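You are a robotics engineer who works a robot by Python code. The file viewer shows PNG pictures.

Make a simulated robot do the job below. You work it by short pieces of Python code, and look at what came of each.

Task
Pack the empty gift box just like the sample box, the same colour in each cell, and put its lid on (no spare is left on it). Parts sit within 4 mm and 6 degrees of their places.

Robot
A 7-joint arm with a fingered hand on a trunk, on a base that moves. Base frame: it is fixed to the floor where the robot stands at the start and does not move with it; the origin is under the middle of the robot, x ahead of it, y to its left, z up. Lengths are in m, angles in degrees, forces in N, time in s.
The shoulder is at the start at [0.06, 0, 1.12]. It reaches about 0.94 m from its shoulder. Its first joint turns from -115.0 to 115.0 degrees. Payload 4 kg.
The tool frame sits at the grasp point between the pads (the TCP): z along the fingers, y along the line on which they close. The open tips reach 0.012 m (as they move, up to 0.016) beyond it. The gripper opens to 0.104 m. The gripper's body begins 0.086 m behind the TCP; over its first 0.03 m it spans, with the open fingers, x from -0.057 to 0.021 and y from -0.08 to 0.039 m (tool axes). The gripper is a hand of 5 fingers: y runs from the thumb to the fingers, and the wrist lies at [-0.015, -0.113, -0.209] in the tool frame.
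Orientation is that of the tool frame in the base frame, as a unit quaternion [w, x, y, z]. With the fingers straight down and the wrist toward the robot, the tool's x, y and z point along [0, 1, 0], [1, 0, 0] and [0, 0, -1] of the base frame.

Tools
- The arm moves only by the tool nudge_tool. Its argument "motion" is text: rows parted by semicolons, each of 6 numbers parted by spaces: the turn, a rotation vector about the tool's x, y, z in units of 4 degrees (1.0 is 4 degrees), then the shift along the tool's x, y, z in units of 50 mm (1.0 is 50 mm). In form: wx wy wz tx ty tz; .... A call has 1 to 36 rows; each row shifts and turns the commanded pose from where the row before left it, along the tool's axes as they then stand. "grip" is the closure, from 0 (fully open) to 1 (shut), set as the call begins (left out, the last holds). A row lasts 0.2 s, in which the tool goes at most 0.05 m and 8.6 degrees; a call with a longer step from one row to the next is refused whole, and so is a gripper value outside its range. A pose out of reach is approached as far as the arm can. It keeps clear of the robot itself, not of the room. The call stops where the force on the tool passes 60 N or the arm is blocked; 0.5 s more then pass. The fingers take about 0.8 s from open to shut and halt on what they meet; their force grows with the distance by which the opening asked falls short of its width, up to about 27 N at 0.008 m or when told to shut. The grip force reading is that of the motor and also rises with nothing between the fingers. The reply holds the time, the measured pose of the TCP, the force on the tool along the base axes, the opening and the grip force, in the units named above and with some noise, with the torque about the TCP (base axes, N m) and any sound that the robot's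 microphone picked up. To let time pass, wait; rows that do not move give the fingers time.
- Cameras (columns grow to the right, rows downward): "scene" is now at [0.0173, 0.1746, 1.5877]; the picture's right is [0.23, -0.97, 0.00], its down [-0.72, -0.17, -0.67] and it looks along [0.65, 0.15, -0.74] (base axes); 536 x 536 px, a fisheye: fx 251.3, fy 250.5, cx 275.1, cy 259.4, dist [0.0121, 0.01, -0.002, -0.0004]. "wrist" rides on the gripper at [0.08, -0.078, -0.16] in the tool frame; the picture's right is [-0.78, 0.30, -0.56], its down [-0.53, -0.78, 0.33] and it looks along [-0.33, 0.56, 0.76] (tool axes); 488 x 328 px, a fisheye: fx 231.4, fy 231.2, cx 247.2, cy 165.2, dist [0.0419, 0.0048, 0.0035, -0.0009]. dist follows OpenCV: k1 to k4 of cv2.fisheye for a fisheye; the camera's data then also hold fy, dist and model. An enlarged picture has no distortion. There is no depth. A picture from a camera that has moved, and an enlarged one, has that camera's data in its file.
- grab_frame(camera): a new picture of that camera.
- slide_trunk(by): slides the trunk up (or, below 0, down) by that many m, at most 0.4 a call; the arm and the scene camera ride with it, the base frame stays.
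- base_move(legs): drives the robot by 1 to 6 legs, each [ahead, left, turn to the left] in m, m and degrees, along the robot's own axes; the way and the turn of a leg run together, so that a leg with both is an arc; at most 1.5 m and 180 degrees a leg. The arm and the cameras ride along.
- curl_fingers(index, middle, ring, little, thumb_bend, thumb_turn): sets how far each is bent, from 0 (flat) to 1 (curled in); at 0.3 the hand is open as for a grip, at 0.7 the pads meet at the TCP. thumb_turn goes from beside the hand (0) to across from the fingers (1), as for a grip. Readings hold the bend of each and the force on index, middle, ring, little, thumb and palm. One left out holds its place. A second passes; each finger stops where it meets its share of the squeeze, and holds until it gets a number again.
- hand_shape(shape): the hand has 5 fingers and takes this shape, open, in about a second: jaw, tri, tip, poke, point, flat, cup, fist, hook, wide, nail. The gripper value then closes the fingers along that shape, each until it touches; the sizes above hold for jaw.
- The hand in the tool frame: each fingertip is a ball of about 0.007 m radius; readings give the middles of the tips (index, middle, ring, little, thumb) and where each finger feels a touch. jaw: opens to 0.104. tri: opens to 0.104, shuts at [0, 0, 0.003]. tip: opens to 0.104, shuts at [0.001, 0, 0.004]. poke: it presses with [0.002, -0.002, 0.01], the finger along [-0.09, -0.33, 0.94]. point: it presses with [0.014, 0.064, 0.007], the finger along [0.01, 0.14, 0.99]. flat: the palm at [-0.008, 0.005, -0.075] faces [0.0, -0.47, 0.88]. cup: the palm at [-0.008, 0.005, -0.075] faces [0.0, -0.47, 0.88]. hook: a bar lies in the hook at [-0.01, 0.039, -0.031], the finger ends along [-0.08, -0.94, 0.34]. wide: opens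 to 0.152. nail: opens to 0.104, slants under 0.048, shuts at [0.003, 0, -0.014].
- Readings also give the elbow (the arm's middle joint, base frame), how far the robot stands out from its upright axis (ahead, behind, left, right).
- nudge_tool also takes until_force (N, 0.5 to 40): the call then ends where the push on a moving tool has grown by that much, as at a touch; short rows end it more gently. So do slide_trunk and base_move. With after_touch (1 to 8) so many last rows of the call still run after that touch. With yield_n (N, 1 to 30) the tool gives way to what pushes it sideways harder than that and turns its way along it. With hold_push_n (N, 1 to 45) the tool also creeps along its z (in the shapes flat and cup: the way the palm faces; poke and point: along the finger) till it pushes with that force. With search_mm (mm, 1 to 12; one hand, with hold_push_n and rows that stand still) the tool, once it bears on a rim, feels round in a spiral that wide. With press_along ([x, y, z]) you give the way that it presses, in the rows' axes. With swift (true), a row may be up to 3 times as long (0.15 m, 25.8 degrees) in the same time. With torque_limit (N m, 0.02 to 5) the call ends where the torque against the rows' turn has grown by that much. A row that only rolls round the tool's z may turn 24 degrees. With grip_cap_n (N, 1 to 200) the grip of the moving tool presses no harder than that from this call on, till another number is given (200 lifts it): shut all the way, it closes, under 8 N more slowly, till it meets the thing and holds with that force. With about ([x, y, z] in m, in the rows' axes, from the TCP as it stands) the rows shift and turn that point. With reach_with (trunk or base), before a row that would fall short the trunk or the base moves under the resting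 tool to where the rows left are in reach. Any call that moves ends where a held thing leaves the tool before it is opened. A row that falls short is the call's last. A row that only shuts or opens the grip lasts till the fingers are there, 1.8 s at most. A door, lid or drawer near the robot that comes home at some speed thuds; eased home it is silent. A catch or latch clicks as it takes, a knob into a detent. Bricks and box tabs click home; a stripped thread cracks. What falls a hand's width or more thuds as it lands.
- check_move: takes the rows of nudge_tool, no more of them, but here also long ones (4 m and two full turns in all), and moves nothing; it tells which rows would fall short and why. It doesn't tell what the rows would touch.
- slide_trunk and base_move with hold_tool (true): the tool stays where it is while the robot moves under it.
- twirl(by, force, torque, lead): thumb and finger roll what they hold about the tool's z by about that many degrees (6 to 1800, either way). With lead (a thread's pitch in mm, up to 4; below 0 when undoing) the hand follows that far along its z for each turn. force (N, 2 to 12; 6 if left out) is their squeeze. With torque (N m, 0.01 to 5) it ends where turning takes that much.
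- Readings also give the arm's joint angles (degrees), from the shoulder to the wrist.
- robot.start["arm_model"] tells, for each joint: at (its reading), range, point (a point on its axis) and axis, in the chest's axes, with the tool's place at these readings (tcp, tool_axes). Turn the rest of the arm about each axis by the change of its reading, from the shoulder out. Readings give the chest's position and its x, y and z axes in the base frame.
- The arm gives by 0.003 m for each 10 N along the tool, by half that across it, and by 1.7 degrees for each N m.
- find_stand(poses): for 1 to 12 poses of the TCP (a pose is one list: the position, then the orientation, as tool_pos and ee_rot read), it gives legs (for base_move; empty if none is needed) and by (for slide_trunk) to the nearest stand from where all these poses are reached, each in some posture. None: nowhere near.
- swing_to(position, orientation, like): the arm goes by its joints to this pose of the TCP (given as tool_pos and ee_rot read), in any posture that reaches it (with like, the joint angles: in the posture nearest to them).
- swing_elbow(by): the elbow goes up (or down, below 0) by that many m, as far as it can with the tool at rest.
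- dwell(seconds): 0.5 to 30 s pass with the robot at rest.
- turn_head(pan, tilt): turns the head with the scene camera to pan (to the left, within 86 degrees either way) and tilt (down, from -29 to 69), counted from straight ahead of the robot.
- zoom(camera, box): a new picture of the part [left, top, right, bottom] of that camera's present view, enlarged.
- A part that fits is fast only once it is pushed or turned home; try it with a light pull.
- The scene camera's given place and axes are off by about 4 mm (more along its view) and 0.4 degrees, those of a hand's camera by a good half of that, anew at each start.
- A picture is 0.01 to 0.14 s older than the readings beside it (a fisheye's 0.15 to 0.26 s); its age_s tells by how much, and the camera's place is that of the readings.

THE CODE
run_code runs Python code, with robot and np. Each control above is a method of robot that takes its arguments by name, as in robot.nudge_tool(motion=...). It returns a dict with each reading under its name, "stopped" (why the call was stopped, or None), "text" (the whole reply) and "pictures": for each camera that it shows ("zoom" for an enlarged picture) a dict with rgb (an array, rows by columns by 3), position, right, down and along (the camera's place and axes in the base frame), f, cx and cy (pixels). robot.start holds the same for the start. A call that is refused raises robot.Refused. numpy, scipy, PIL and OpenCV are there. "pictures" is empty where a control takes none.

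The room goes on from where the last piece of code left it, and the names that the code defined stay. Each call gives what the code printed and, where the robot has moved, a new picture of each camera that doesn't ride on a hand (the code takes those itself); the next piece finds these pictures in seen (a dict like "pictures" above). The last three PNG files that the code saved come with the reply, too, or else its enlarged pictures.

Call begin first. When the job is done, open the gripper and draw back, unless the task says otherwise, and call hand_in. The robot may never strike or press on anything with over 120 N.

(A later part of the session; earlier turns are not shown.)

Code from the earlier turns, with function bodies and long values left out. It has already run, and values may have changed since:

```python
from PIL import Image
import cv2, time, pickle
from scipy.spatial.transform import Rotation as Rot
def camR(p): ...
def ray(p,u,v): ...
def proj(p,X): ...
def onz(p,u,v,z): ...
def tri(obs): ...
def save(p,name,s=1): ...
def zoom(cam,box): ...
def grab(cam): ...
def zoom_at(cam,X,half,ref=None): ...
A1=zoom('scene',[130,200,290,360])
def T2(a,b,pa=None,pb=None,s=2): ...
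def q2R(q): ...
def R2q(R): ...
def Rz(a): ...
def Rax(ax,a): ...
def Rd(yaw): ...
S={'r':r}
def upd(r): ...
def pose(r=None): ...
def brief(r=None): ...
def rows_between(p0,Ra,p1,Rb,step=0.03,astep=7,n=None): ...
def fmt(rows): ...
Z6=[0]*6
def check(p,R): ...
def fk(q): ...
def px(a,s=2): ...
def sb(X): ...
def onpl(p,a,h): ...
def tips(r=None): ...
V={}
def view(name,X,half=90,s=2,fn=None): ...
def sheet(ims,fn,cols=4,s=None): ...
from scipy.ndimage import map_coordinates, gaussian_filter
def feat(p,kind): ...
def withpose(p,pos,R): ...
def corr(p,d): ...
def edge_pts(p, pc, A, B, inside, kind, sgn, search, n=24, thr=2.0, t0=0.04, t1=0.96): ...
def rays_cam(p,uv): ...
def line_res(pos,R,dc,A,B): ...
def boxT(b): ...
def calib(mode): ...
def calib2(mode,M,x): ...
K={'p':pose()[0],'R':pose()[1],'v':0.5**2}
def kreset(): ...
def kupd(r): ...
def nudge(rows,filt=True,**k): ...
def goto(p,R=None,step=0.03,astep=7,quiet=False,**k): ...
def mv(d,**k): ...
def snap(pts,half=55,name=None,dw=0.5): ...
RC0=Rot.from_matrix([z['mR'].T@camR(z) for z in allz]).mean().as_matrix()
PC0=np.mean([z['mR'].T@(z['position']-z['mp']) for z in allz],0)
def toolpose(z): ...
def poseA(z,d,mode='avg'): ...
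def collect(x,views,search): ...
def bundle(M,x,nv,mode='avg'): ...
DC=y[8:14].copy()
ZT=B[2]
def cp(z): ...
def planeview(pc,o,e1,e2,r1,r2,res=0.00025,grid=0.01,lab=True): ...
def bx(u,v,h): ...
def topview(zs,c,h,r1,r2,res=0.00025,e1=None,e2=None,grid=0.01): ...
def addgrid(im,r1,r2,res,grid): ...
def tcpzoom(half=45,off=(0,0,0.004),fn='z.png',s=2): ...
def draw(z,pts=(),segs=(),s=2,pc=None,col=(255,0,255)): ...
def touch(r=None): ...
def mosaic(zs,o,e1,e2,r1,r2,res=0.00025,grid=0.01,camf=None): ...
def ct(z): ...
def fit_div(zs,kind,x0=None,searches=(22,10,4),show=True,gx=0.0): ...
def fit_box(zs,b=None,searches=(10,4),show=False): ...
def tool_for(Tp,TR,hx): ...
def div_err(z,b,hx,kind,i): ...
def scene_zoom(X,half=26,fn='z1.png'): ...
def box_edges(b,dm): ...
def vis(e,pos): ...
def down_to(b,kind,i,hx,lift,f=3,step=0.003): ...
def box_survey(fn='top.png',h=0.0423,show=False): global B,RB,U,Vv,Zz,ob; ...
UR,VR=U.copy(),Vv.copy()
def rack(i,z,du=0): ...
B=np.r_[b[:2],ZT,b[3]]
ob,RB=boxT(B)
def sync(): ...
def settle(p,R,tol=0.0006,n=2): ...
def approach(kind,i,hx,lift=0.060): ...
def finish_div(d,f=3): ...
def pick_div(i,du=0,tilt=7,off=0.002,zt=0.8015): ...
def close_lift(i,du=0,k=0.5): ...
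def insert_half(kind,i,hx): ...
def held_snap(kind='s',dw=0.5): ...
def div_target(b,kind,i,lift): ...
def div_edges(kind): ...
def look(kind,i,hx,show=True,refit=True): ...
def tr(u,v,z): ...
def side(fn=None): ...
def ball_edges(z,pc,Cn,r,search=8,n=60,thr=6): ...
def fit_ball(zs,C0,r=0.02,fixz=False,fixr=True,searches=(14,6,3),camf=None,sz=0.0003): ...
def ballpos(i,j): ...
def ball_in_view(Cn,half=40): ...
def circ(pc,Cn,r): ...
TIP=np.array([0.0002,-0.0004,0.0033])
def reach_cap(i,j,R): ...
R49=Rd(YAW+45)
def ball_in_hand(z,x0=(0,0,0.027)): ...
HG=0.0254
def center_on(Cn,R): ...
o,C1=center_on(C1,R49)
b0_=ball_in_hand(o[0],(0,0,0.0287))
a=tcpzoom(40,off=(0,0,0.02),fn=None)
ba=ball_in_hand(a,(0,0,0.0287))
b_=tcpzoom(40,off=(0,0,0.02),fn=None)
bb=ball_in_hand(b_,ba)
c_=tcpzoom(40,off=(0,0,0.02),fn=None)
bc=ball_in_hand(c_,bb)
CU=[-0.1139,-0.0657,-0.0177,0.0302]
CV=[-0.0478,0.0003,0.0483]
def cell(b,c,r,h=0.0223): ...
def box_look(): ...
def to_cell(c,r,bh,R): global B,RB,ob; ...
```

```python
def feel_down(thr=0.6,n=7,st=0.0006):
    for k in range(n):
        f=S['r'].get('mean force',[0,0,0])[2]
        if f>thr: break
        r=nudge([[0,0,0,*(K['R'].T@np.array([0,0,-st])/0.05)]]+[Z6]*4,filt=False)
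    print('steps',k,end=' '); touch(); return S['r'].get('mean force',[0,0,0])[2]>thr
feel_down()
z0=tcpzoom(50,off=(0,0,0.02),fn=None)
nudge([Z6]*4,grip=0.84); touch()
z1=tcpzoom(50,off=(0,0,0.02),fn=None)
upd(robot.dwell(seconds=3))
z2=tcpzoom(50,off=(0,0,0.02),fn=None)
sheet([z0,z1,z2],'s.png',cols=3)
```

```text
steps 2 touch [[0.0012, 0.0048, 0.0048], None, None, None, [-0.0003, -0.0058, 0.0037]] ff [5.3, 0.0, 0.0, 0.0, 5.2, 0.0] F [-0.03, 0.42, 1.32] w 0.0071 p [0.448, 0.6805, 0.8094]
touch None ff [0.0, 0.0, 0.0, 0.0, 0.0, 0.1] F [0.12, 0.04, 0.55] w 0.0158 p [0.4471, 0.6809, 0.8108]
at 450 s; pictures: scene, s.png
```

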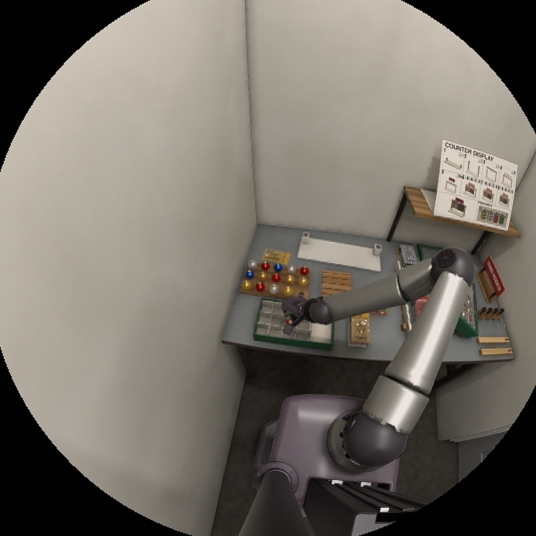

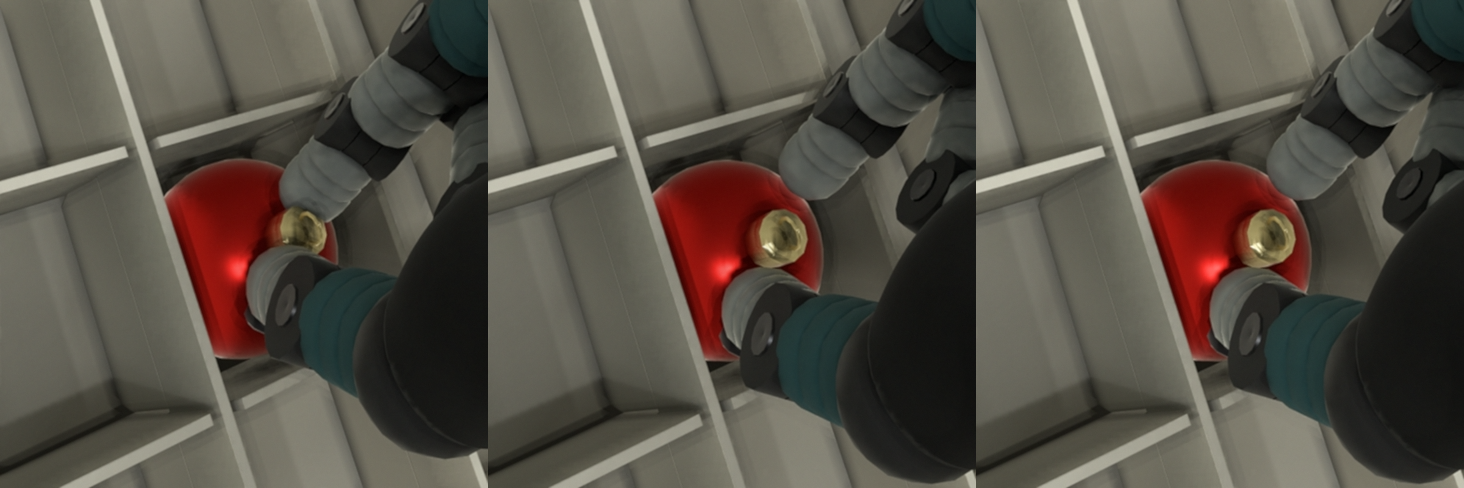

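```python
mv([0,0,0.02],step=0.004,quiet=True); touch(); mv([0,0,0.05],quiet=True)
def cell_check(c,r,fn='z0.png'):
    R=K['R']; cam=PC0+RC0@DC[:3]; X=cell(B,c,r)-R@cam; X[2]=0.885; goto(X,R,quiet=True)
    b=box_look(); Cn=cell(b,c,r); o=snap([Cn],24,dw=0); z=o[0]; pc=cp(z)
    x,n,m=fit_ball(o,Cn,fixz=True,searches=(25,8,3)); Cb=x[:3]
    print('cell',c,r,'offset',(RB.T@(Cb-Cn)*1000).round(1),n,round(m,2))
    im=planeview(pc,Cb+[0,0,0.0256],RB[:,0],RB[:,1],(-0.026,0.026),(-0.026,0.026),0.0001,0)
    im=np.ascontiguousarray(im); cv2.circle(im,(260,260),50,(255,0,255),1,cv2.LINE_AA); cv2.drawMarker(im,(260,260),(255,0,255))
    if fn: Image.fromarray(im).save(fn)
    return im
im=cell_check(2,1)
```

```text
touch None ff [0.0, 0.0, 0.0, 0.0, 0.0, 0.1] F [-0.4, 0.2, -0.4] w 0.0158 p [0.4481, 0.6798, 0.8288]
box d [ 0.41 -0.58  0.01] yaw 3.75 med 0.13 n 235 ['ol-1', 'ol1', 'os-1', 'os1']
cell 2 1 offset [ 0.4 -0.8 -0. ] 61 0.51
at 455 s; pictures: scene, z0.png
```

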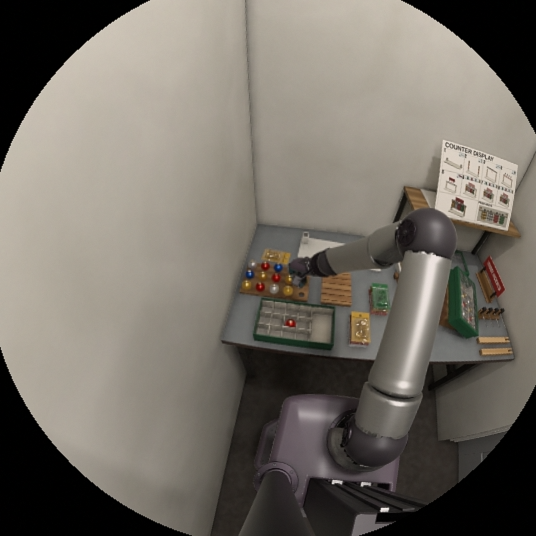

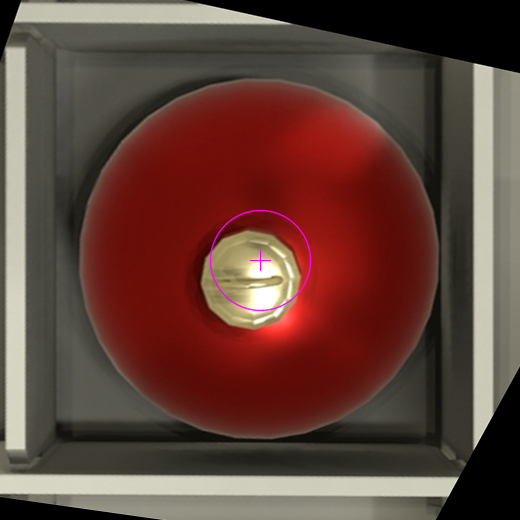

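```python
def cap_find(im,res=0.0001,rad=0.0049,rng=0.009):
    a=gaussian_filter(im.astype(float),(1.5,1.5,0)); n=im.shape[0]; c0=(n)/2
    gy,gx=np.gradient(a,axis=(0,1)); ph=np.linspace(0,2*np.pi,48,endpoint=False); R_=rad/res; best=None
    k=int(rng/res); xs=np.arange(-k,k+1,2); X,Y=np.meshgrid(xs+c0,xs+c0); sc=np.zeros(X.shape)
    for p in ph:
        m=np.zeros(X.shape)
        for dr in(-2,0,2):
            xx=np.clip(np.round(X+(R_+dr)*np.cos(p)).astype(int),0,n-1); yy=np.clip(np.round(Y+(R_+dr)*np.sin(p)).astype(int),0,n-1)
            m=np.maximum(m,np.linalg.norm(gx[yy,xx]*np.cos(p)+gy[yy,xx]*np.sin(p),axis=-1))
        sc+=np.sqrt(m)
    j,i=np.unravel_index(np.argmax(sc),sc.shape); return np.array([xs[i],-xs[j]])*res
def measure_ball(z,Cn,e1,e2,lab=''):
    pc=cp(z); x,n,m=fit_ball([z],Cn,fixz=True,searches=(25,8,3)); Cb=x[:3]
    im=np.ascontiguousarray(planeview(pc,Cb+[0,0,0.0256],e1,e2,(-0.024,0.024),(-0.024,0.024),0.0001,0))[:480,:480]
    d=cap_find(im); im=np.ascontiguousarray(im); cv2.drawMarker(im,(240,240),(255,0,255)); cv2.circle(im,(int(240+d[0]*1e4),int(240-d[1]*1e4)),49,(0,255,255),1,cv2.LINE_AA)
    off=np.array([(Cb-Cn)@e1,(Cb-Cn)@e2])*1000; tilt=np.degrees(np.arcsin(d/0.0256))
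    cv2.putText(im,'%s off %.1f %.1f tilt %.1f %.1f'%(lab,*off,*tilt),(5,20),0,0.6,(255,255,0),2)
    print(lab,'offset',off.round(1),'tilt',tilt.round(1),'|%.1f|'%np.linalg.norm(tilt),n,round(m,2)); return im,off,tilt
def cell_check(c,r,fn=None):
    R=K['R']; cam=PC0+RC0@DC[:3]; X=cell(B,c,r)-R@cam; X[2]=0.885; goto(X,R,quiet=True)
    b=box_look(); Cn=cell(b,c,r); o=snap([Cn],24,dw=0)
    im,off,tilt=measure_ball(o[0],Cn,RB[:,0],RB[:,1],'c%d r%d'%(c,r))
    if fn: Image.fromarray(im).save(fn)
    return im
def goto_safe(*a,**k): return goto(*a,**k)
Cn=cell(B,2,1); o=snap([Cn],24); a=measure_ball(o[0],Cn,RB[:,0],RB[:,1])[0]
upd(robot.dwell(seconds=20)); o=snap([Cn],24); b_=measure_ball(o[0],Cn,RB[:,0],RB[:,1])[0]
sheet([a,b_],'s.png',cols=2)
```

```text
offset [ 1.  -0.5] tilt [-2.5 -3.8] |4.5| 61 0.32
 offset [ 1.  -0.3] tilt [-2.5 -3.8] |4.5| 61 0.35
at 476 s; pictures: scene, s.png
```

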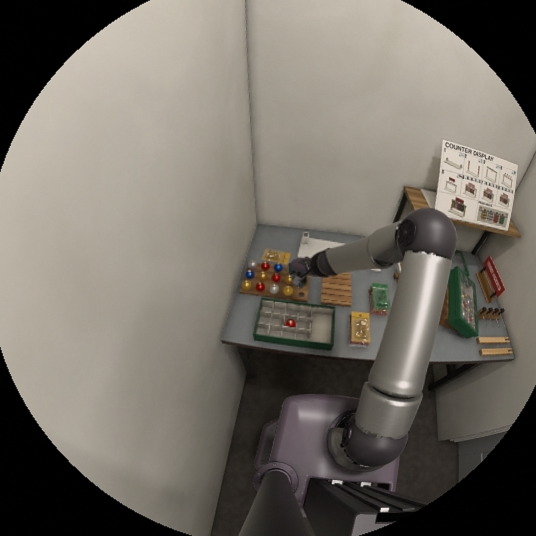

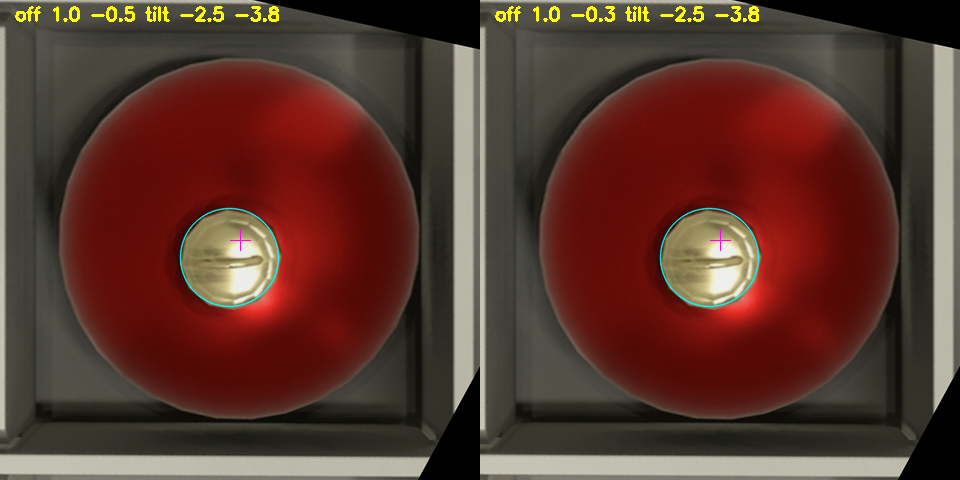

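```python
TIP=np.array([0.0006,-0.0004,0.0033]); HG=0.0254
def cap_dir(z,Cb,pc,up):
    # direction from ball centre to cap, found in the plane 25.6 mm along 'up'
    e1=np.cross([0,1,0],up); e1/=np.linalg.norm(e1); e2=np.cross(up,e1)
    im=np.ascontiguousarray(planeview(pc,Cb+np.array(up)*0.0256,e1,e2,(-0.016,0.016),(-0.016,0.016),0.0001,0))[:320,:320]
    d=cap_find(im,rng=0.006); im=np.ascontiguousarray(im); cv2.drawMarker(im,(160,160),(255,0,255)); cv2.circle(im,(int(160+d[0]*1e4),int(160-d[1]*1e4)),49,(0,255,255),1,cv2.LINE_AA)
    return (d[0]*e1+d[1]*e2)/0.0256,im
def pick_ball(i,j,R,Cn=None,zsafe=0.88):
    Cn=ballpos(i,j) if Cn is None else Cn; tgt=lambda C,h: C+[0,0,HG+h]-R@TIP
    if K['p'][2]<0.87: mv([0,0,zsafe-K['p'][2]],quiet=True)
    goto(tgt(Cn,0.065),R,quiet=True); goto(tgt(Cn,0.014),R,step=0.012,quiet=True)
    C1,o,n,m=ball_in_view(Cn)
    if np.linalg.norm(C1-Cn)>0.004 or n<25: print('odd fit',(C1-Cn)*1000,n); save(o[0],'odd.png',2); return None
    r=goto(tgt(C1,0.0),R,step=0.003,until_force=2.5,quiet=True)
    for k in range(4):
        C1,o,n,m=ball_in_view(C1); e=tgt(C1,0)-K['p']; et=R.T@e
        if abs(et[0])<0.0006 and abs(et[1])<0.001 and abs(e[2])<0.0007: break
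        if k<3: nudge([[0,0,0,*(0.7*K['R'].T@e/0.05)]],filt=False)
    print('pick err',(et*1000).round(1),'tries',k+1,n)
    upT=K['R'].T@np.array([0,0,1.]); b0_=ball_in_hand(o[0],K['R'].T@(C1-K['p'])); d0,im0=cap_dir(o[0],b0_,ct(o[0]),upT)
    nudge([Z6]*6,grip=1.0,grip_cap_n=6); touch()
    r=mv([0,0,0.012],step=0.003,quiet=True); nudge([Z6]*2); touch()
    if r['stopped'] or S['r']['gripper_width']<0.004: print('not held'); return None
    z=tcpzoom(40,off=(0,0,0.02),fn=None); bh=ball_in_hand(z,b0_); d1,im1=cap_dir(z,bh,ct(z),upT)
    print('cap dir before',np.degrees(d0).round(1),'after',np.degrees(d1).round(1)); S['capims']=[im0,im1]; S['d0']=d0; S['d1']=d1
    return bh
def release_ball():
    nudge([Z6]*4,grip=0.84); touch(); mv([0,0,0.02],step=0.004,quiet=True); mv([0,0,0.05],quiet=True)
bh=pick_ball(3,0,R49)
if bh is not None:
    b=to_cell(3,1,bh,R49)
    if b is not None:
        z=tcpzoom(40,off=(0,0,0.02),fn=None); d2,im2=cap_dir(z,bh,ct(z),[0,0,-1.]); print('cap dir in cell',np.degrees(d2).round(1))
        if feel_down():
            release_ball(); im=cell_check(3,1); sheet(S['capims']+[im2,im],'s.png',cols=4)
```

```text
pick err [ 0.1 -0.1 -0.6] tries 2 48
ball in hand [ 1.2 -1.2 26.1] 52 0.06
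touch [[0.0012, 0.0066, 0.0087], None, None, None, [0.0012, -0.0112, 0.0079]] ff [3.2, 0.0, 0.1, 0.0, 3.1, 0.1] F [0.29, -0.01, 2.05] w 0.01 p [0.5901, 0.7182, 0.8148]
touch [[0.0026, 0.0034, 0.0037], None, None, None, [0.0014, -0.0072, 0.0031]] ff [4.5, 0.0, 0.0, 0.0, 4.4, 0.1] F [0.28, 0.41, 0.03] w 0.0079 p [0.5895, 0.7166, 0.8269]
ball in hand [ 1.2 -1.4 27.5] 48 0.08
cap dir before [-0.   0.4  0. ] after [1.8 1.3 0. ]
touch [[0.0025, 0.004, 0.0044], None, None, None, [0.0013, -0.0073, 0.0028]] ff [4.4, 0.1, 0.0, 0.0, 4.4, 0.0] F [0.1, -0.9, -1.2] w 0.0079 p [0.4527, 0.6314, 0.8527]
box d [ 0.98 -0.25 -0.09] yaw 3.81 med 0.18 n 187 ['il-1', 'ol1', 'os-1', 'os1']
ball in hand [ 1.1 -1.4 27.8] 45 0.09
err [ 0.9  0.3 40.9]
box d [ 0.81 -0.61 -0.1 ] yaw 3.71 med 0.16 n 169 ['il-1', 'ol1', 'os-1', 'os1']
err [-0.1 -0.2  5.5]
None
touch [[0.0022, 0.0046, 0.0045], None, None, None, [0.0008, -0.0073, 0.0032]] ff [4.4, 0.0, 0.0, 0.0, 4.4, 0.0] F [0.12, 0.1, 0.17] w 0.0079 p [0.4514, 0.6333, 0.8118]
cap dir in cell [2.2 1.3 0. ]
steps 3 touch [[0.002, 0.0049, 0.0046], None, None, None, [0.0008, -0.0073, 0.0041]] ff [4.9, 0.0, 0.0, 0.0, 5.1, 0.0] F [0.28, 0.15, 0.99] w 0.0079 p [0.4514, 0.6325, 0.8103]
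touch None ff [0.0, 0.0, 0.0, 0.0, 0.3, 0.0] F [0.12, 0.05, 0.4] w 0.0156 p [0.4514, 0.6325, 0.8099]
box d [ 0.57 -0.35 -0.1 ] yaw 3.74 med 0.16 n 294 ['ol-1', 'ol1', 'os-1', 'os1']
c3 r1 offset [ 0.4 -0.8] tilt [-2.9 -0.7] |3.0| 64 0.55
at 509 s; pictures: scene, s.png
```

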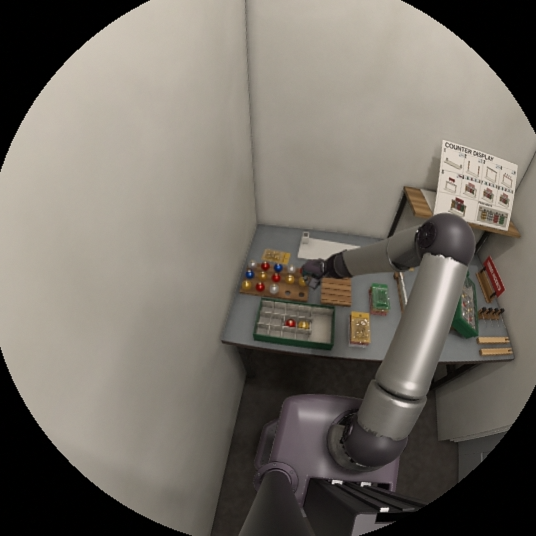

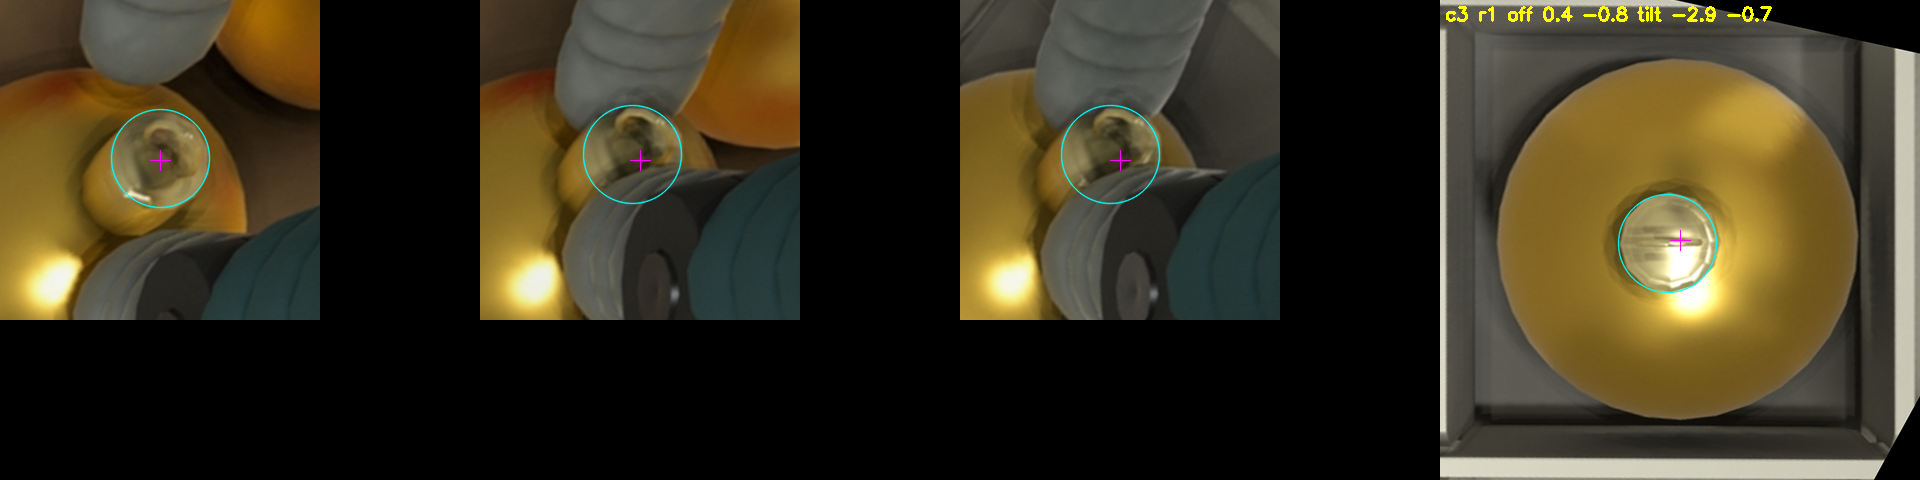

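```python
BH=np.array([0.0008,-0.0009,0.0270])
def pick_ball(i,j,R,Cn=None,zsafe=0.88):
    Cn=ballpos(i,j) if Cn is None else Cn; tgt=lambda C,h: C+[0,0,0.0262+h]-R@TIP
    if K['p'][2]<0.87: mv([0,0,zsafe-K['p'][2]],quiet=True)
    goto(tgt(Cn,0.065),R,quiet=True); goto(tgt(Cn,0.014),R,step=0.012,quiet=True)
    C1,o,n,m=ball_in_view(Cn)
    if np.linalg.norm(C1-Cn)>0.004 or n<25: print('odd fit',(C1-Cn)*1000,n); save(o[0],'odd.png',2); return None
    r=goto(tgt(C1,0.0),R,step=0.003,until_force=2.5,quiet=True)
    upT=R.T@np.array([0,0,1.]); BHt=np.array([0.0008,-0.0009,0.0033])-upT*0.0237
    for k in range(5):
        C1,o,n,m=ball_in_view(C1); x,n,m=fit_ball(o,K['R'].T@(C1-K['p']),searches=(8,4,3),camf=ct); b0_=x[:3]; et=b0_-BHt
        if np.linalg.norm(et)>0.005: print('odd in-hand',et); save(o[0],'odd.png',2); return None
        if abs(et[0])<0.0006 and abs(et[1])<0.0008 and abs(et[2])<0.0005: break
        if k<4: nudge([[0,0,0,*(0.75*et/0.05)]],filt=False)
    print('pick err',(et*1000).round(1),'tries',k+1,n)
    d0,im0=cap_dir(o[0],b0_,ct(o[0]),upT)
    nudge([Z6]*6,grip=1.0,grip_cap_n=6); touch()
    r=nudge([[0,0,0,*(upT*0.0004/0.05)]]*4+[[0,0,0,*(upT*0.003/0.05)]]*4+[Z6]*2); touch()
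    if r['stopped'] or S['r']['gripper_width']<0.004: print('not held',r['stopped']); return None
    z=tcpzoom(40,off=(0,0,0.02),fn=None); bh=ball_in_hand(z,b0_); d1,im1=cap_dir(z,bh,ct(z),upT)
    print('cap dir before',np.degrees(d0).round(1),'after',np.degrees(d1).round(1)); S['capims']=[im0,im1]; S['capdir']=upT+d1
    return bh
def upright(R,cd):
    a=R@cd/np.linalg.norm(cd); ax=np.cross(a,[0,0,1.]); s=np.linalg.norm(ax)
    return R if s<1e-6 else Rot.from_rotvec(ax/s*np.arcsin(s)).as_matrix()@R
def release_ball():
    nudge([Z6]*4,grip=0.83); touch(); mv([0,0,0.02],step=0.004,quiet=True); mv([0,0,0.05],quiet=True)
def do_ball(i,j,c,r,R=None,Rp=None):
    R=R49 if R is None else R
    bh=pick_ball(i,j,R)
    if bh is None: return False
    if np.degrees(np.linalg.norm(S['capdir']-R.T@np.array([0,0,1.])))>7: print('large lean'); return False
    b=to_cell(c,r,bh,upright(R if Rp is None else Rp,S['capdir']))
    if b is None: return False
    if not feel_down(): return False
    if S['r']['tool_pos'][2]>0.8135: print('high contact'); return False
    release_ball(); goto(K['p'],R49,quiet=True); im=cell_check(c,r); S.setdefault('ims',[]).append(im); return True
S['ims']=[]
print(do_ball(2,0,1,1)); sheet(S['capims']+S['ims'],'s.png',cols=3)
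```

```text
pick err [ 0.  -0.1 -0. ] tries 2 54
touch [[0.0008, 0.0062, 0.0069], None, None, None, [0.001, -0.007, 0.0029]] ff [6.5, 0.1, 0.0, 0.1, 4.2, 0.1] F [0.24, 0.79, 1.4] w 0.009 p [0.5871, 0.7753, 0.8141]
touch [[0.0012, 0.0034, 0.0047], None, None, None, [-0.0001, -0.0074, 0.0037]] ff [5.2, 0.0, 0.1, 0.0, 5.3, 0.0] F [-0.12, 0.27, -0.04] w 0.0091 p [0.5855, 0.7733, 0.8276]
ball in hand [ 0.5 -1.4 28.5] 48 0.35
cap dir before [ 5.4 -4.9 -0. ] after [ 4.9 -0.9 -0. ]
touch [[0.0003, 0.003, 0.0041], None, None, None, [0.0014, -0.007, 0.003]] ff [4.6, 0.1, 0.0, 0.1, 4.7, 0.0] F [0.7, -0.2, -0.3] w 0.0076 p [0.4468, 0.7268, 0.8544]
box d [ 0.17 -0.15 -1.03] yaw 3.72 med 0.07 n 126 ['il-1', 'ol1', 'os-1']
ball in hand [ 0.7 -1.7 28.6] 46 0.28
err [ 0.5 -1.2 42.3]
box d [-0.54 -1.02 -1.16] yaw 3.69 med 0.08 n 113 ['il-1', 'ol1', 'os-1']
err [-1.8  0.3  5.8]
None
touch [[0.0007, 0.0032, 0.0035], None, None, None, [0.0011, -0.0071, 0.0034]] ff [5.4, 0.1, 0.1, 0.0, 5.4, 0.0] F [0.12, 0.05, 0.19] w 0.0082 p [0.4486, 0.7263, 0.8115]
steps 2 touch [[0.0005, 0.0038, 0.0056], None, None, None, [0.0008, -0.0068, 0.0031]] ff [6.3, 0.1, 0.0, 0.0, 5.6, 0.0] F [0.13, -0.35, 0.96] w 0.0083 p [0.4483, 0.7254, 0.8103]
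touch None ff [0.0, 0.0, 0.0, 0.0, 0.1, 0.0] F [-0.01, 0.08, 0.47] w 0.0187 p [0.4479, 0.7256, 0.8099]
box d [ 0.42  0.66 -0.51] yaw 3.76 med 0.1 n 212 ['ol-1', 'ol1', 'os-1', 'os1']
c1 r1 offset [1.6 0.2] tilt [1.1 2.5] |2.7| 63 0.39
True
at 542 s; pictures: scene, s.png
```

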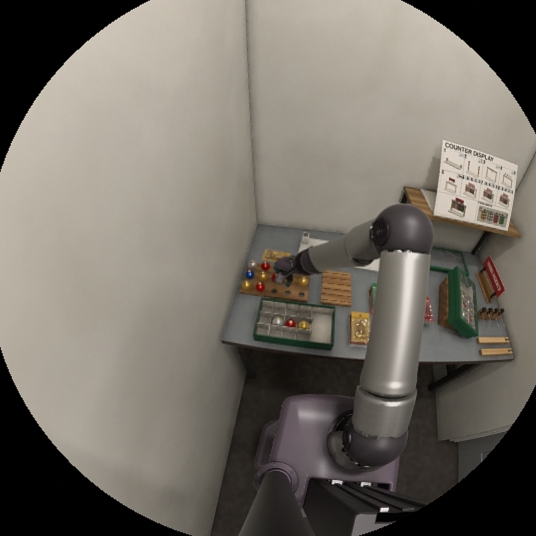

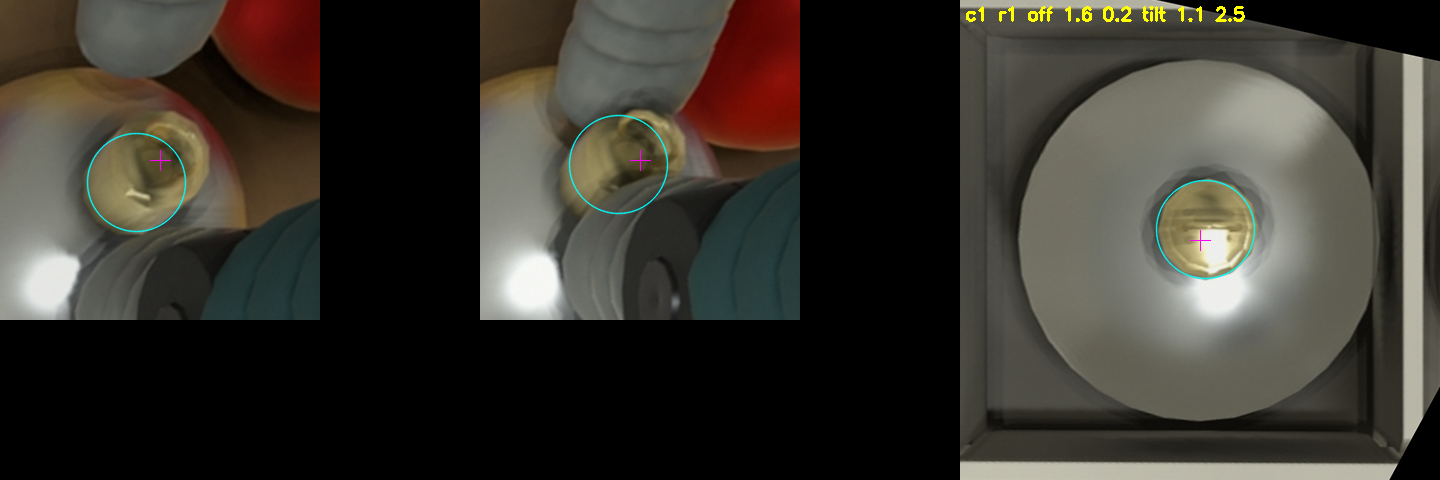

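```python
def cap_find(im,res=0.0001,rad=0.0049,rng=0.009,arc=(0,360)):
    a=gaussian_filter(im.astype(float),(1.5,1.5,0)); n=im.shape[0]; c0=(n)/2
    gy,gx=np.gradient(a,axis=(0,1)); ph=-np.radians(np.linspace(arc[0],arc[1],48,endpoint=False)); R_=rad/res
    k=int(rng/res); xs=np.arange(-k,k+1,2); X,Y=np.meshgrid(xs+c0,xs+c0); sc=np.zeros(X.shape)
    for p in ph:
        m=np.zeros(X.shape)
        for dr in(-2,0,2):
            xx=np.clip(np.round(X+(R_+dr)*np.cos(p)).astype(int),0,n-1); yy=np.clip(np.round(Y+(R_+dr)*np.sin(p)).astype(int),0,n-1)
            m=np.maximum(m,np.linalg.norm(gx[yy,xx]*np.cos(p)+gy[yy,xx]*np.sin(p),axis=-1))
        sc+=np.sqrt(m)
    j,i=np.unravel_index(np.argmax(sc),sc.shape); return np.array([xs[i],-xs[j]])*res
def cap_dir(z,Cb,pc,up):
    e1=np.cross([0,1,0],up); e1/=np.linalg.norm(e1); e2=np.cross(up,e1)
    im=np.ascontiguousarray(planeview(pc,Cb+np.array(up)*0.0256,e1,e2,(-0.016,0.016),(-0.016,0.016),0.0001,0))[:320,:320]
    d=cap_find(im,rng=0.003,arc=(-25,135)); im=np.ascontiguousarray(im); cv2.drawMarker(im,(160,160),(255,0,255)); cv2.circle(im,(int(160+d[0]*1e4),int(160-d[1]*1e4)),49,(0,255,255),1,cv2.LINE_AA)
    return (d[0]*e1+d[1]*e2)/0.0256,im
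S['ims']=[]
print(do_ball(1,1,0,1)); sheet(S['capims']+S['ims'],'s.png',cols=3)
```

```text
pick err [0.1 0.2 0.4] tries 2 54
touch [[0.0023, 0.0071, 0.0075], None, None, None, [0.0014, -0.0059, 0.0036]] ff [6.6, 0.1, 0.1, 0.0, 4.6, 0.0] F [0.47, 0.59, 0.78] w 0.0057 p [0.6393, 0.8338, 0.815]
touch [[0.0019, 0.0031, 0.006], None, None, None, [0.0016, -0.0076, 0.0023]] ff [5.1, 0.0, 0.0, 0.0, 5.1, 0.0] F [-0.28, 0.19, 0.23] w 0.0053 p [0.6388, 0.8332, 0.8288]
ball in hand [ 1.8 -1.8 27.9] 48 0.06
cap dir before [-0.4  0.4  0. ] after [-0.4  0.4  0. ]
touch [[0.0006, 0.004, 0.0043], None, None, None, [-0.0004, -0.0064, 0.003]] ff [5.3, 0.1, 0.1, 0.0, 5.4, 0.1] F [0.5, -0.6, 0.0] w 0.0049 p [0.4434, 0.7762, 0.8566]
box d [0.59 0.76 0.25] yaw 3.74 med 0.09 n 100 ['il-1', 'ol1', 'os-1']
ball in hand [ 0.4 -1.8 28.1] 47 0.22
err [ 1.8  1.1 44.2]
box d [ 0.28  0.12 -1.02] yaw 3.74 med 0.1 n 81 ['il-1', 'ol1', 'os-1']
err [ 1.2 -0.2  4.5]
None
touch [[0.0011, 0.004, 0.0033], None, None, None, [0.0011, -0.0057, 0.0034]] ff [5.4, 0.1, 0.0, 0.0, 5.6, 0.0] F [0.08, 0.34, 0.03] w 0.0064 p [0.442, 0.7775, 0.8116]
steps 3 touch [[0.0018, 0.0037, 0.0035], None, None, None, [0.0015, -0.0078, 0.0055]] ff [5.6, 0.0, 0.0, 0.0, 7.2, 0.0] F [-0.15, 0.02, 2.21] w 0.0061 p [0.4427, 0.7776, 0.8106]
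touch [[0.0077, 0.0285, -0.0086], None, None, None, None] ff [0.8, 0.0, 0.0, 0.0, 0.1, 0.1] F [-0.17, -0.52, 0.98] w 0.0171 p [0.4433, 0.7765, 0.8103]
box d [0.47 5.94 0.06] yaw 3.3 med 0.17 n 178 ['ol-1', 'ol1', 'os-1']
c0 r1 offset [2.7 0.5] tilt [4.3 6.1] |7.4| 63 0.33
True
at 578 s; pictures: scene, s.png
```

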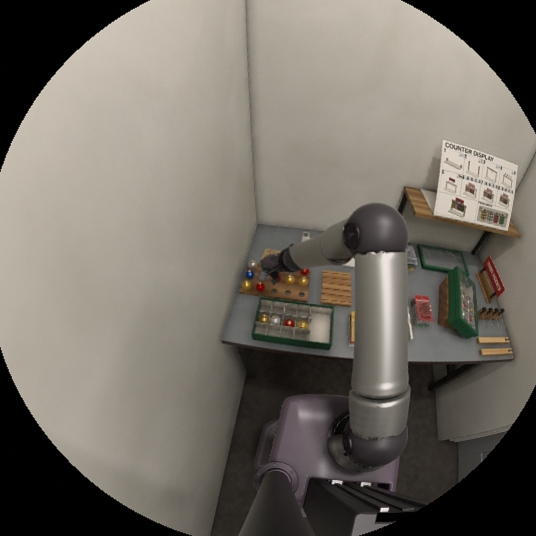

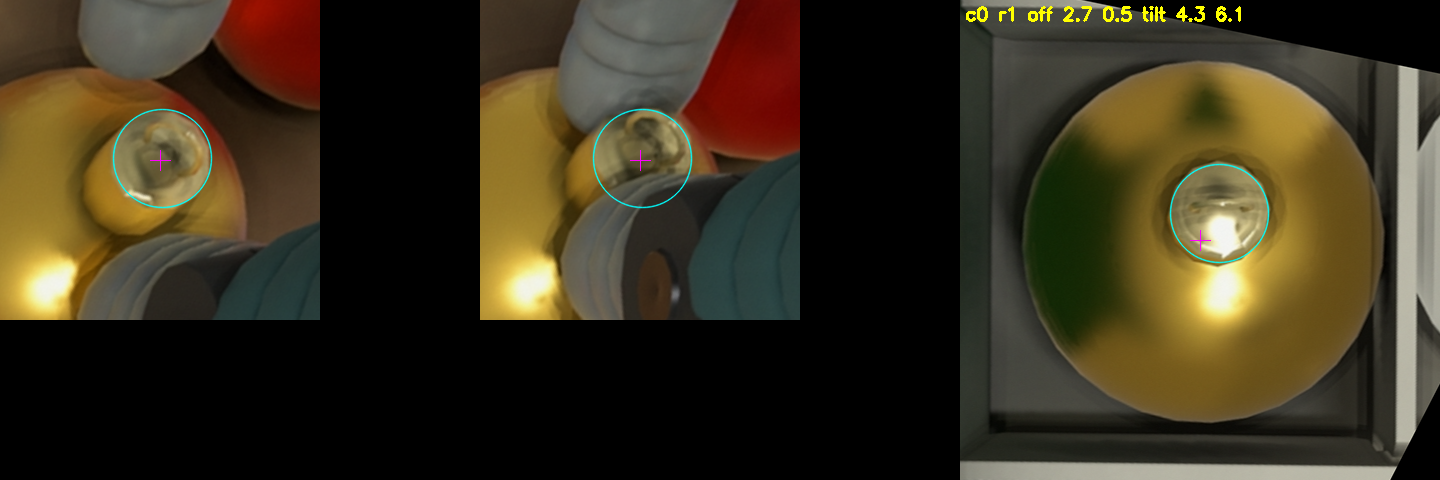

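```python
def rebox(b):
    global B,ob,RB
    B=np.r_[b[:2],ZT,b[3]]; ob,RB=boxT(B)
def survey_cells(cells,fn='s.png',cols=4):
    # camera straight above the group of cells
    R=R49; cam=PC0+RC0@DC[:3]; out={}; ims=[]
    groups={}
    for c,r in cells: groups.setdefault(c//2,[]).append((c,r))
    for g,cs in groups.items():
        X=bx([-0.09,0.006][g],-0.01,0)-R@cam; X[2]=0.90; goto(X,R,quiet=True)
        pts=[bx(-0.11,-0.05,0.05),bx(-0.11,0.06,0.05),bx(0.0,-0.06,0.05),bx(0.0,0.06,0.05),bx(0.11,0.0,0.05)]
        o=snap(pts,62); b=fit_box(o,searches=(20,10,4)); rebox(b)
        for c,r in cs:
            Cn=cell(b,c,r); o=snap([Cn],24,dw=0); im,off,tilt=measure_ball(o[0],Cn,RB[:,0],RB[:,1],'c%d r%d'%(c,r)); out[c,r]=(off,tilt); ims.append(((-r,c),im))
    sheet([i for k,i in sorted(ims,key=lambda t:t[0])],fn,cols=cols,s=0.75); return out
ST=survey_cells([(c,1) for c in range(4)]); print(B)
```

```text
box d [ 1.27  6.36 -0.25] yaw 3.34 med 0.24 n 234 ['ol-1', 'ol1', 'os-1', 'os1']
c0 r1 offset [2.7 0.5] tilt [3.8 7. ] |7.9| 59 0.56
c1 r1 offset [-0.1 -0.6] tilt [-20.3  18. ] |27.1| 19 0.54
box d [-0.49  1.46 -0.49] yaw 3.35 med 0.1 n 252 ['ol-1', 'ol1', 'os-1', 'os1']
c2 r1 offset [ 1.4 -3. ] tilt [ -0.2 -10.1] |10.1| 62 0.35
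c3 r1 offset [ 2.3 -3.2] tilt [ 2.9 -6.5] |7.1| 64 0.34
[0.4489 0.6696 0.7614 0.0584]
at 581 s; pictures: scene, s.png
```

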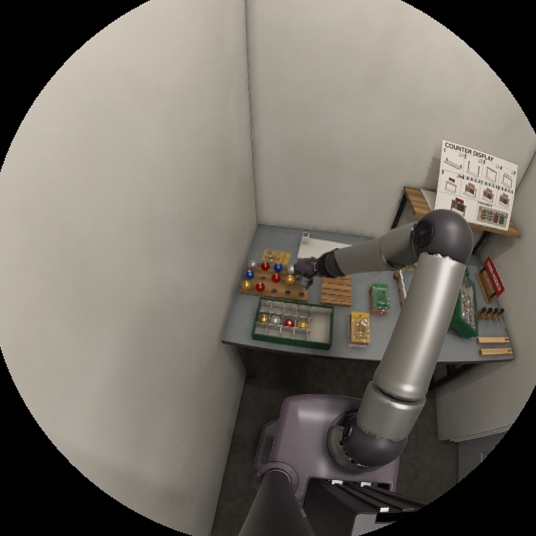

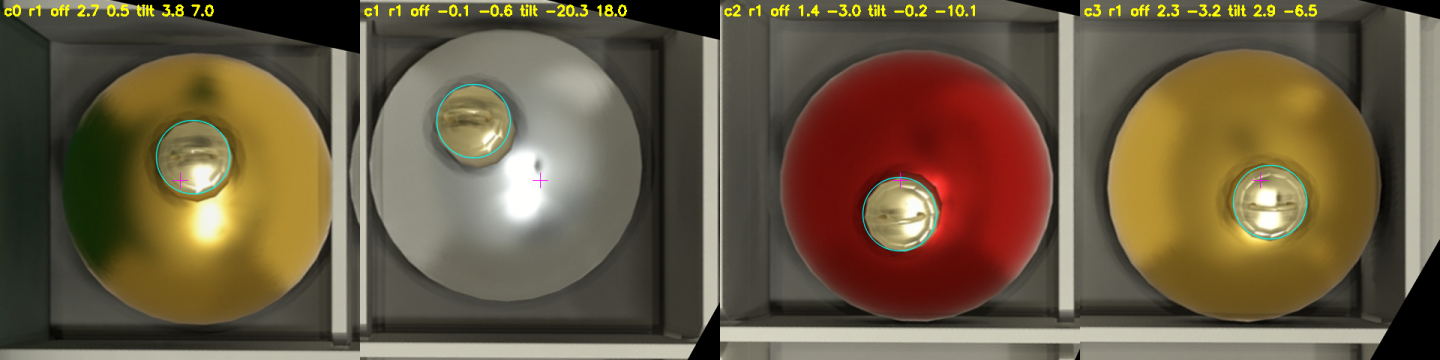

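```python
ims=[mosaic(V[n],tr(0,0,h),UR,VR,(-0.11,0.04),(0.075,0.185),0.0002,0.01) for h in (0.7622,0.782) for n in('t0','t1')]
sheet(ims,'s.png',cols=2)
```

```text
at 581 s; pictures: s.png
```

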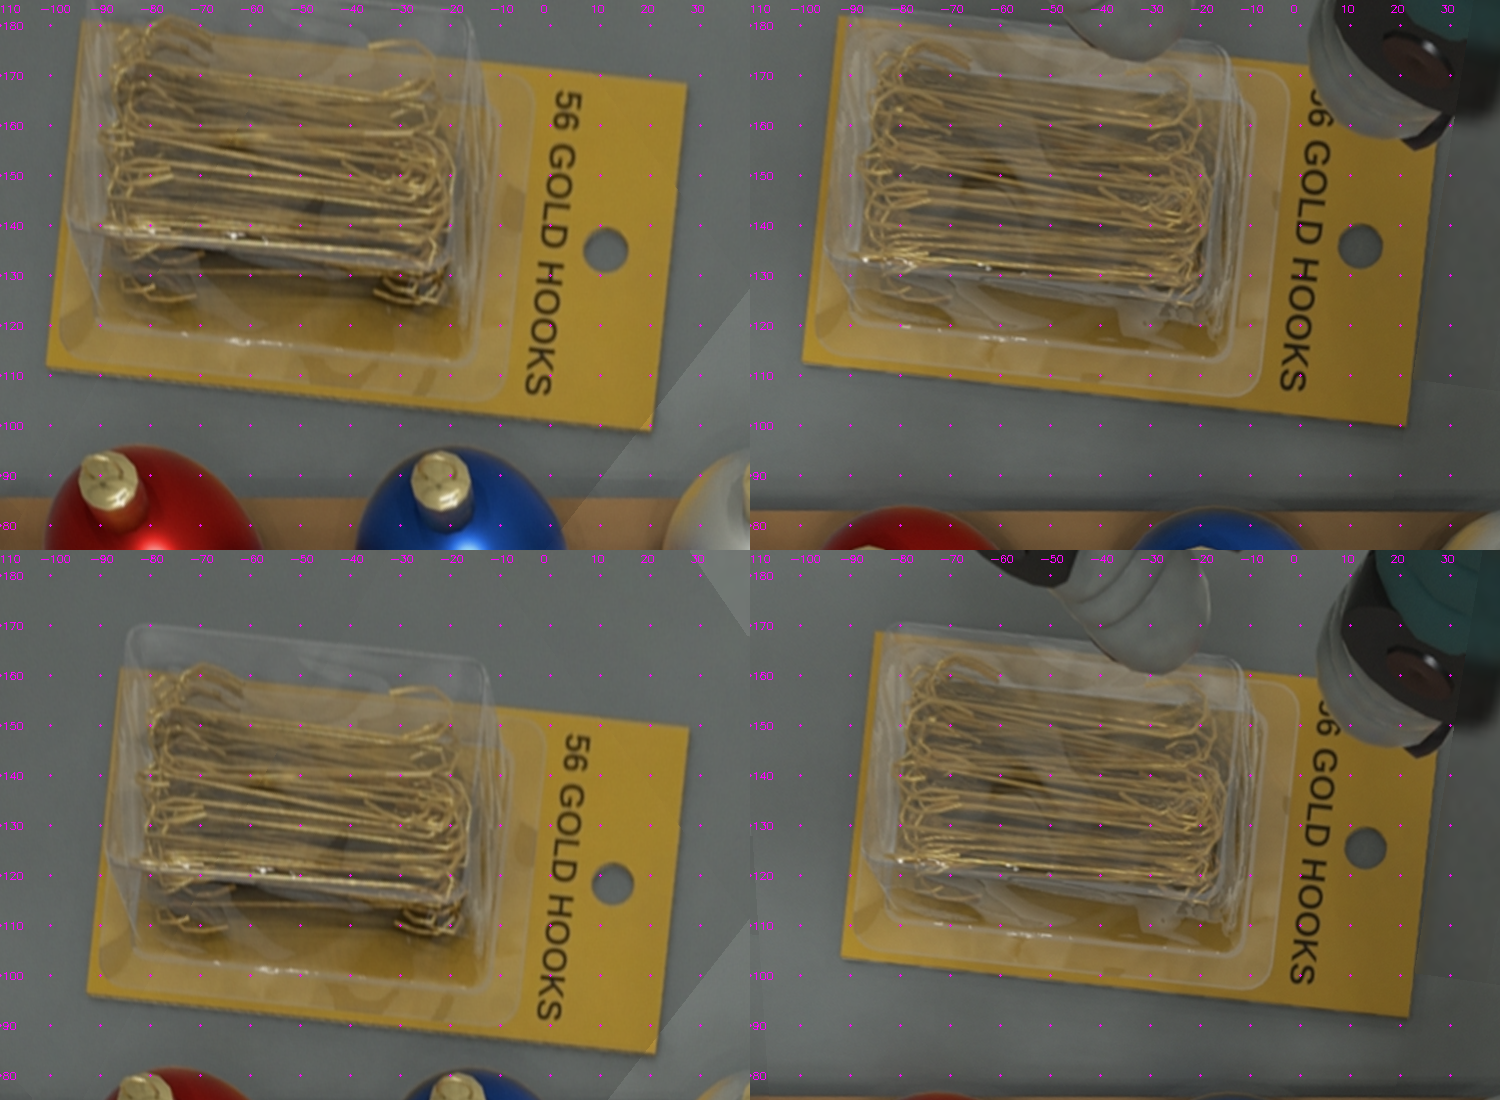

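```python
ca=np.radians(-5.95); CD=UR*np.cos(ca)+VR*np.sin(ca)   # toward the header
CC=tr(-0.0358,0.1407,ZT); BLc=CC-CD*0.016
yawp=np.degrees(np.arctan2(-CD[1],-CD[0])); print(CC,BLc,yawp)
Pp=BLc+[0,0,0.016]; Pq=bx(0.1005,-0.016,0.018)
ps=[list(map(float,p))+R2q(R) for p,R in [(Pp,Rd(yawp)),(Pp+[0,0,0.1],Rd(yawp)),(Pq,Rd(183.4)),(Pq+[0,0,0.1],Rd(183.4))]]
print(robot.find_stand(poses=ps)['text'])
print(onz(seen['scene'],330,395,0.97),onz(seen['scene'],330,395,0.85))
print(S['r']['joint angles'],S['r']['chest position'])
```

```text
[0.783  0.81   0.7614] [0.7836 0.826  0.7614] 87.82523532788848
legs: [[0.225, 0.075, 0.0]]
by: 0.0
[0.1663 0.529  0.97  ] [0.1937 0.509  0.85  ]
[5.5, 46.0, 24.6, 102.2, 49.4, 8.2, -88.5] [0.0016, 0.4642, 1.1411]
at 581 s; pictures: scene
```

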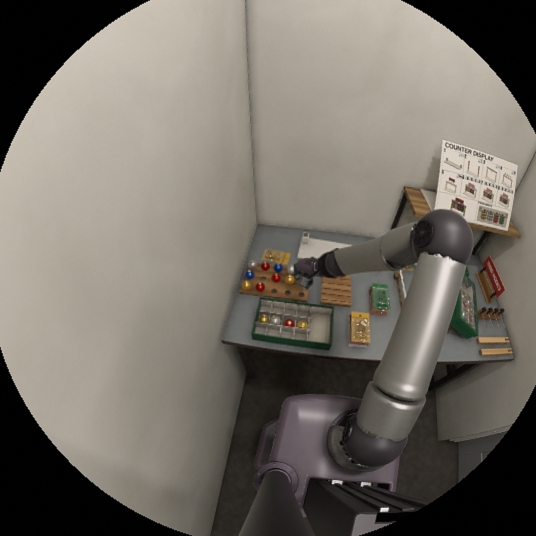

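```python
print('leg foot',onz(A1,*px((440,1005)),0),onz(A1,*px((385,995)),0))
goto([0.44,0.56,0.93],Rd(70),quiet=True)
r=upd(robot.base_move(legs=[[0.11,0.04,0.0]])); kreset(); brief(); print(r['robot x, y, heading'],r['chest position'],r['stands out'])
r=upd(robot.slide_trunk(by=-0.04,hold_tool=True)); kreset(); brief(); print(r['chest position'])
def checkpath(lst):
    p,R=K['p'],K['R']; rows=[]
    for p1,R1 in lst:
        rows+=rows_between(p,R,np.array(p1),R1,0.08,20); p,R=np.array(p1),R1
    print(len(rows),robot.check_move(motion=fmt(rows))['text'])
checkpath([(Pp+[0,0,0.11],Rd(yawp)),(Pp,Rd(yawp)),(Pp+[0,0,0.09],Rd(yawp)),(Pq+[0.1,0,0.10],Rd(135)),(Pq+[0,0,0.10],Rd(183.4)),(Pq,Rd(183.4))])
```

```text
leg foot [0.404  0.8599 0.    ] [0.4001 0.9227 0.    ]
t585 p [0.5485 0.6026 0.9285] yaw 69.9 z [ 0.004 -0.001 -1.   ] F [0.2, 0.4, -0.3] T [-0.01, 0.02, 0.01] w 0.0183 gf 0.0 ff [0.0, 0.1, 0.0, 0.1, 0.0, 0.0] stop None
[0.1093, 0.5035, 0.1] [0.1103, 0.5031, 1.1422] [0.506, 0.276, 0.276, 0.276]
t586 p [0.5488 0.6026 0.9289] yaw 70.0 z [ 0.004 -0.001 -1.   ] F [-0.2, 0.1, 0.2] T [0.01, -0.02, 0.01] w 0.0183 gf 0.1 ff [0.0, 0.0, 0.0, 0.0, 0.0, 0.0] stop None
[0.1116, 0.5046, 1.1042]
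19 every row is in reach
fingertips at the last pose, as now bent (base frame): [[0.421, 0.568, 0.775], [0.44, 0.578, 0.826], [0.443, 0.594, 0.834], [0.443, 0.605, 0.84], [0.453, 0.57, 0.776]]
at 586 s; pictures: scene
```

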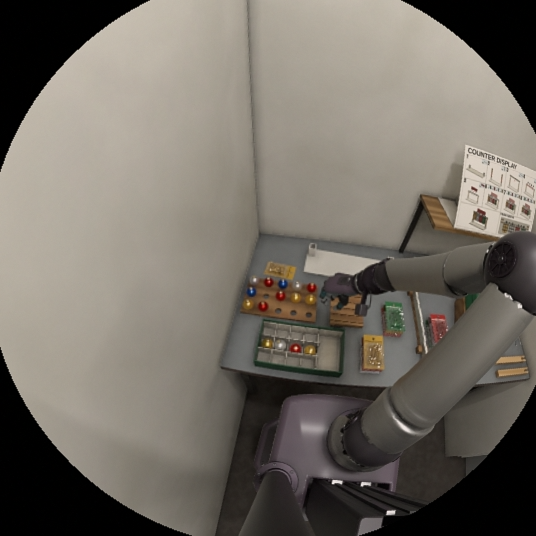

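```python
nudge([Z6]*3,grip=0.17); tips()
goto(Pq+[0.08,0,0.12],Rd(130),quiet=True); print(S['r']['joint angles'],S['r']['elbow'])
goto(Pq+[0,0,0.10],Rd(183.4)); print(S['r']['joint angles'],S['r']['elbow'])
o=snap([bx(0.11,-0.05,0.05),bx(0.11,0.06,0.05),bx(0.0,-0.06,0.05),bx(0.0,0.06,0.05),bx(-0.11,0,0.05)],55); b=fit_box(o,searches=(16,8,4),show=True)
save(S['w'],'w.png',2)
```

```text
tip w 0.0866 bend [0.36, 0.93, 0.95, 0.96, 0.38, 0.98] 
 [[ 0.001   0.0496  0.0035]
 [-0.009  -0.0039 -0.0478]
 [-0.0256 -0.0062 -0.0551]
 [-0.0356 -0.0076 -0.0606]
 [ 0.0002 -0.0509  0.003 ]]
[26.4, 41.8, 31.5, 103.8, 9.5, 63.1, -133.3] [0.3809, 0.3999, 1.3631]
t593 p [0.4385 0.5675 0.8784] yaw -176.8 z [-0.001  0.001 -1.   ] F [-0.4, -0.5, -0.9] T [0.0, -0.02, 0.0] w 0.0866 gf 0.1 ff [0.1, 0.0, 0.0, 0.0, 0.0, 0.1] stop None
[16.2, 41.7, 35.4, 112.2, -13.9, 70.0, -154.7] [0.3938, 0.4401, 1.367]
box d [ 0.53 -2.28  0.46] yaw 3.32 med 0.06 n 107 ['ol-1', 'ol1', 'os-1']
at 593 s; pictures: scene, w.png
```

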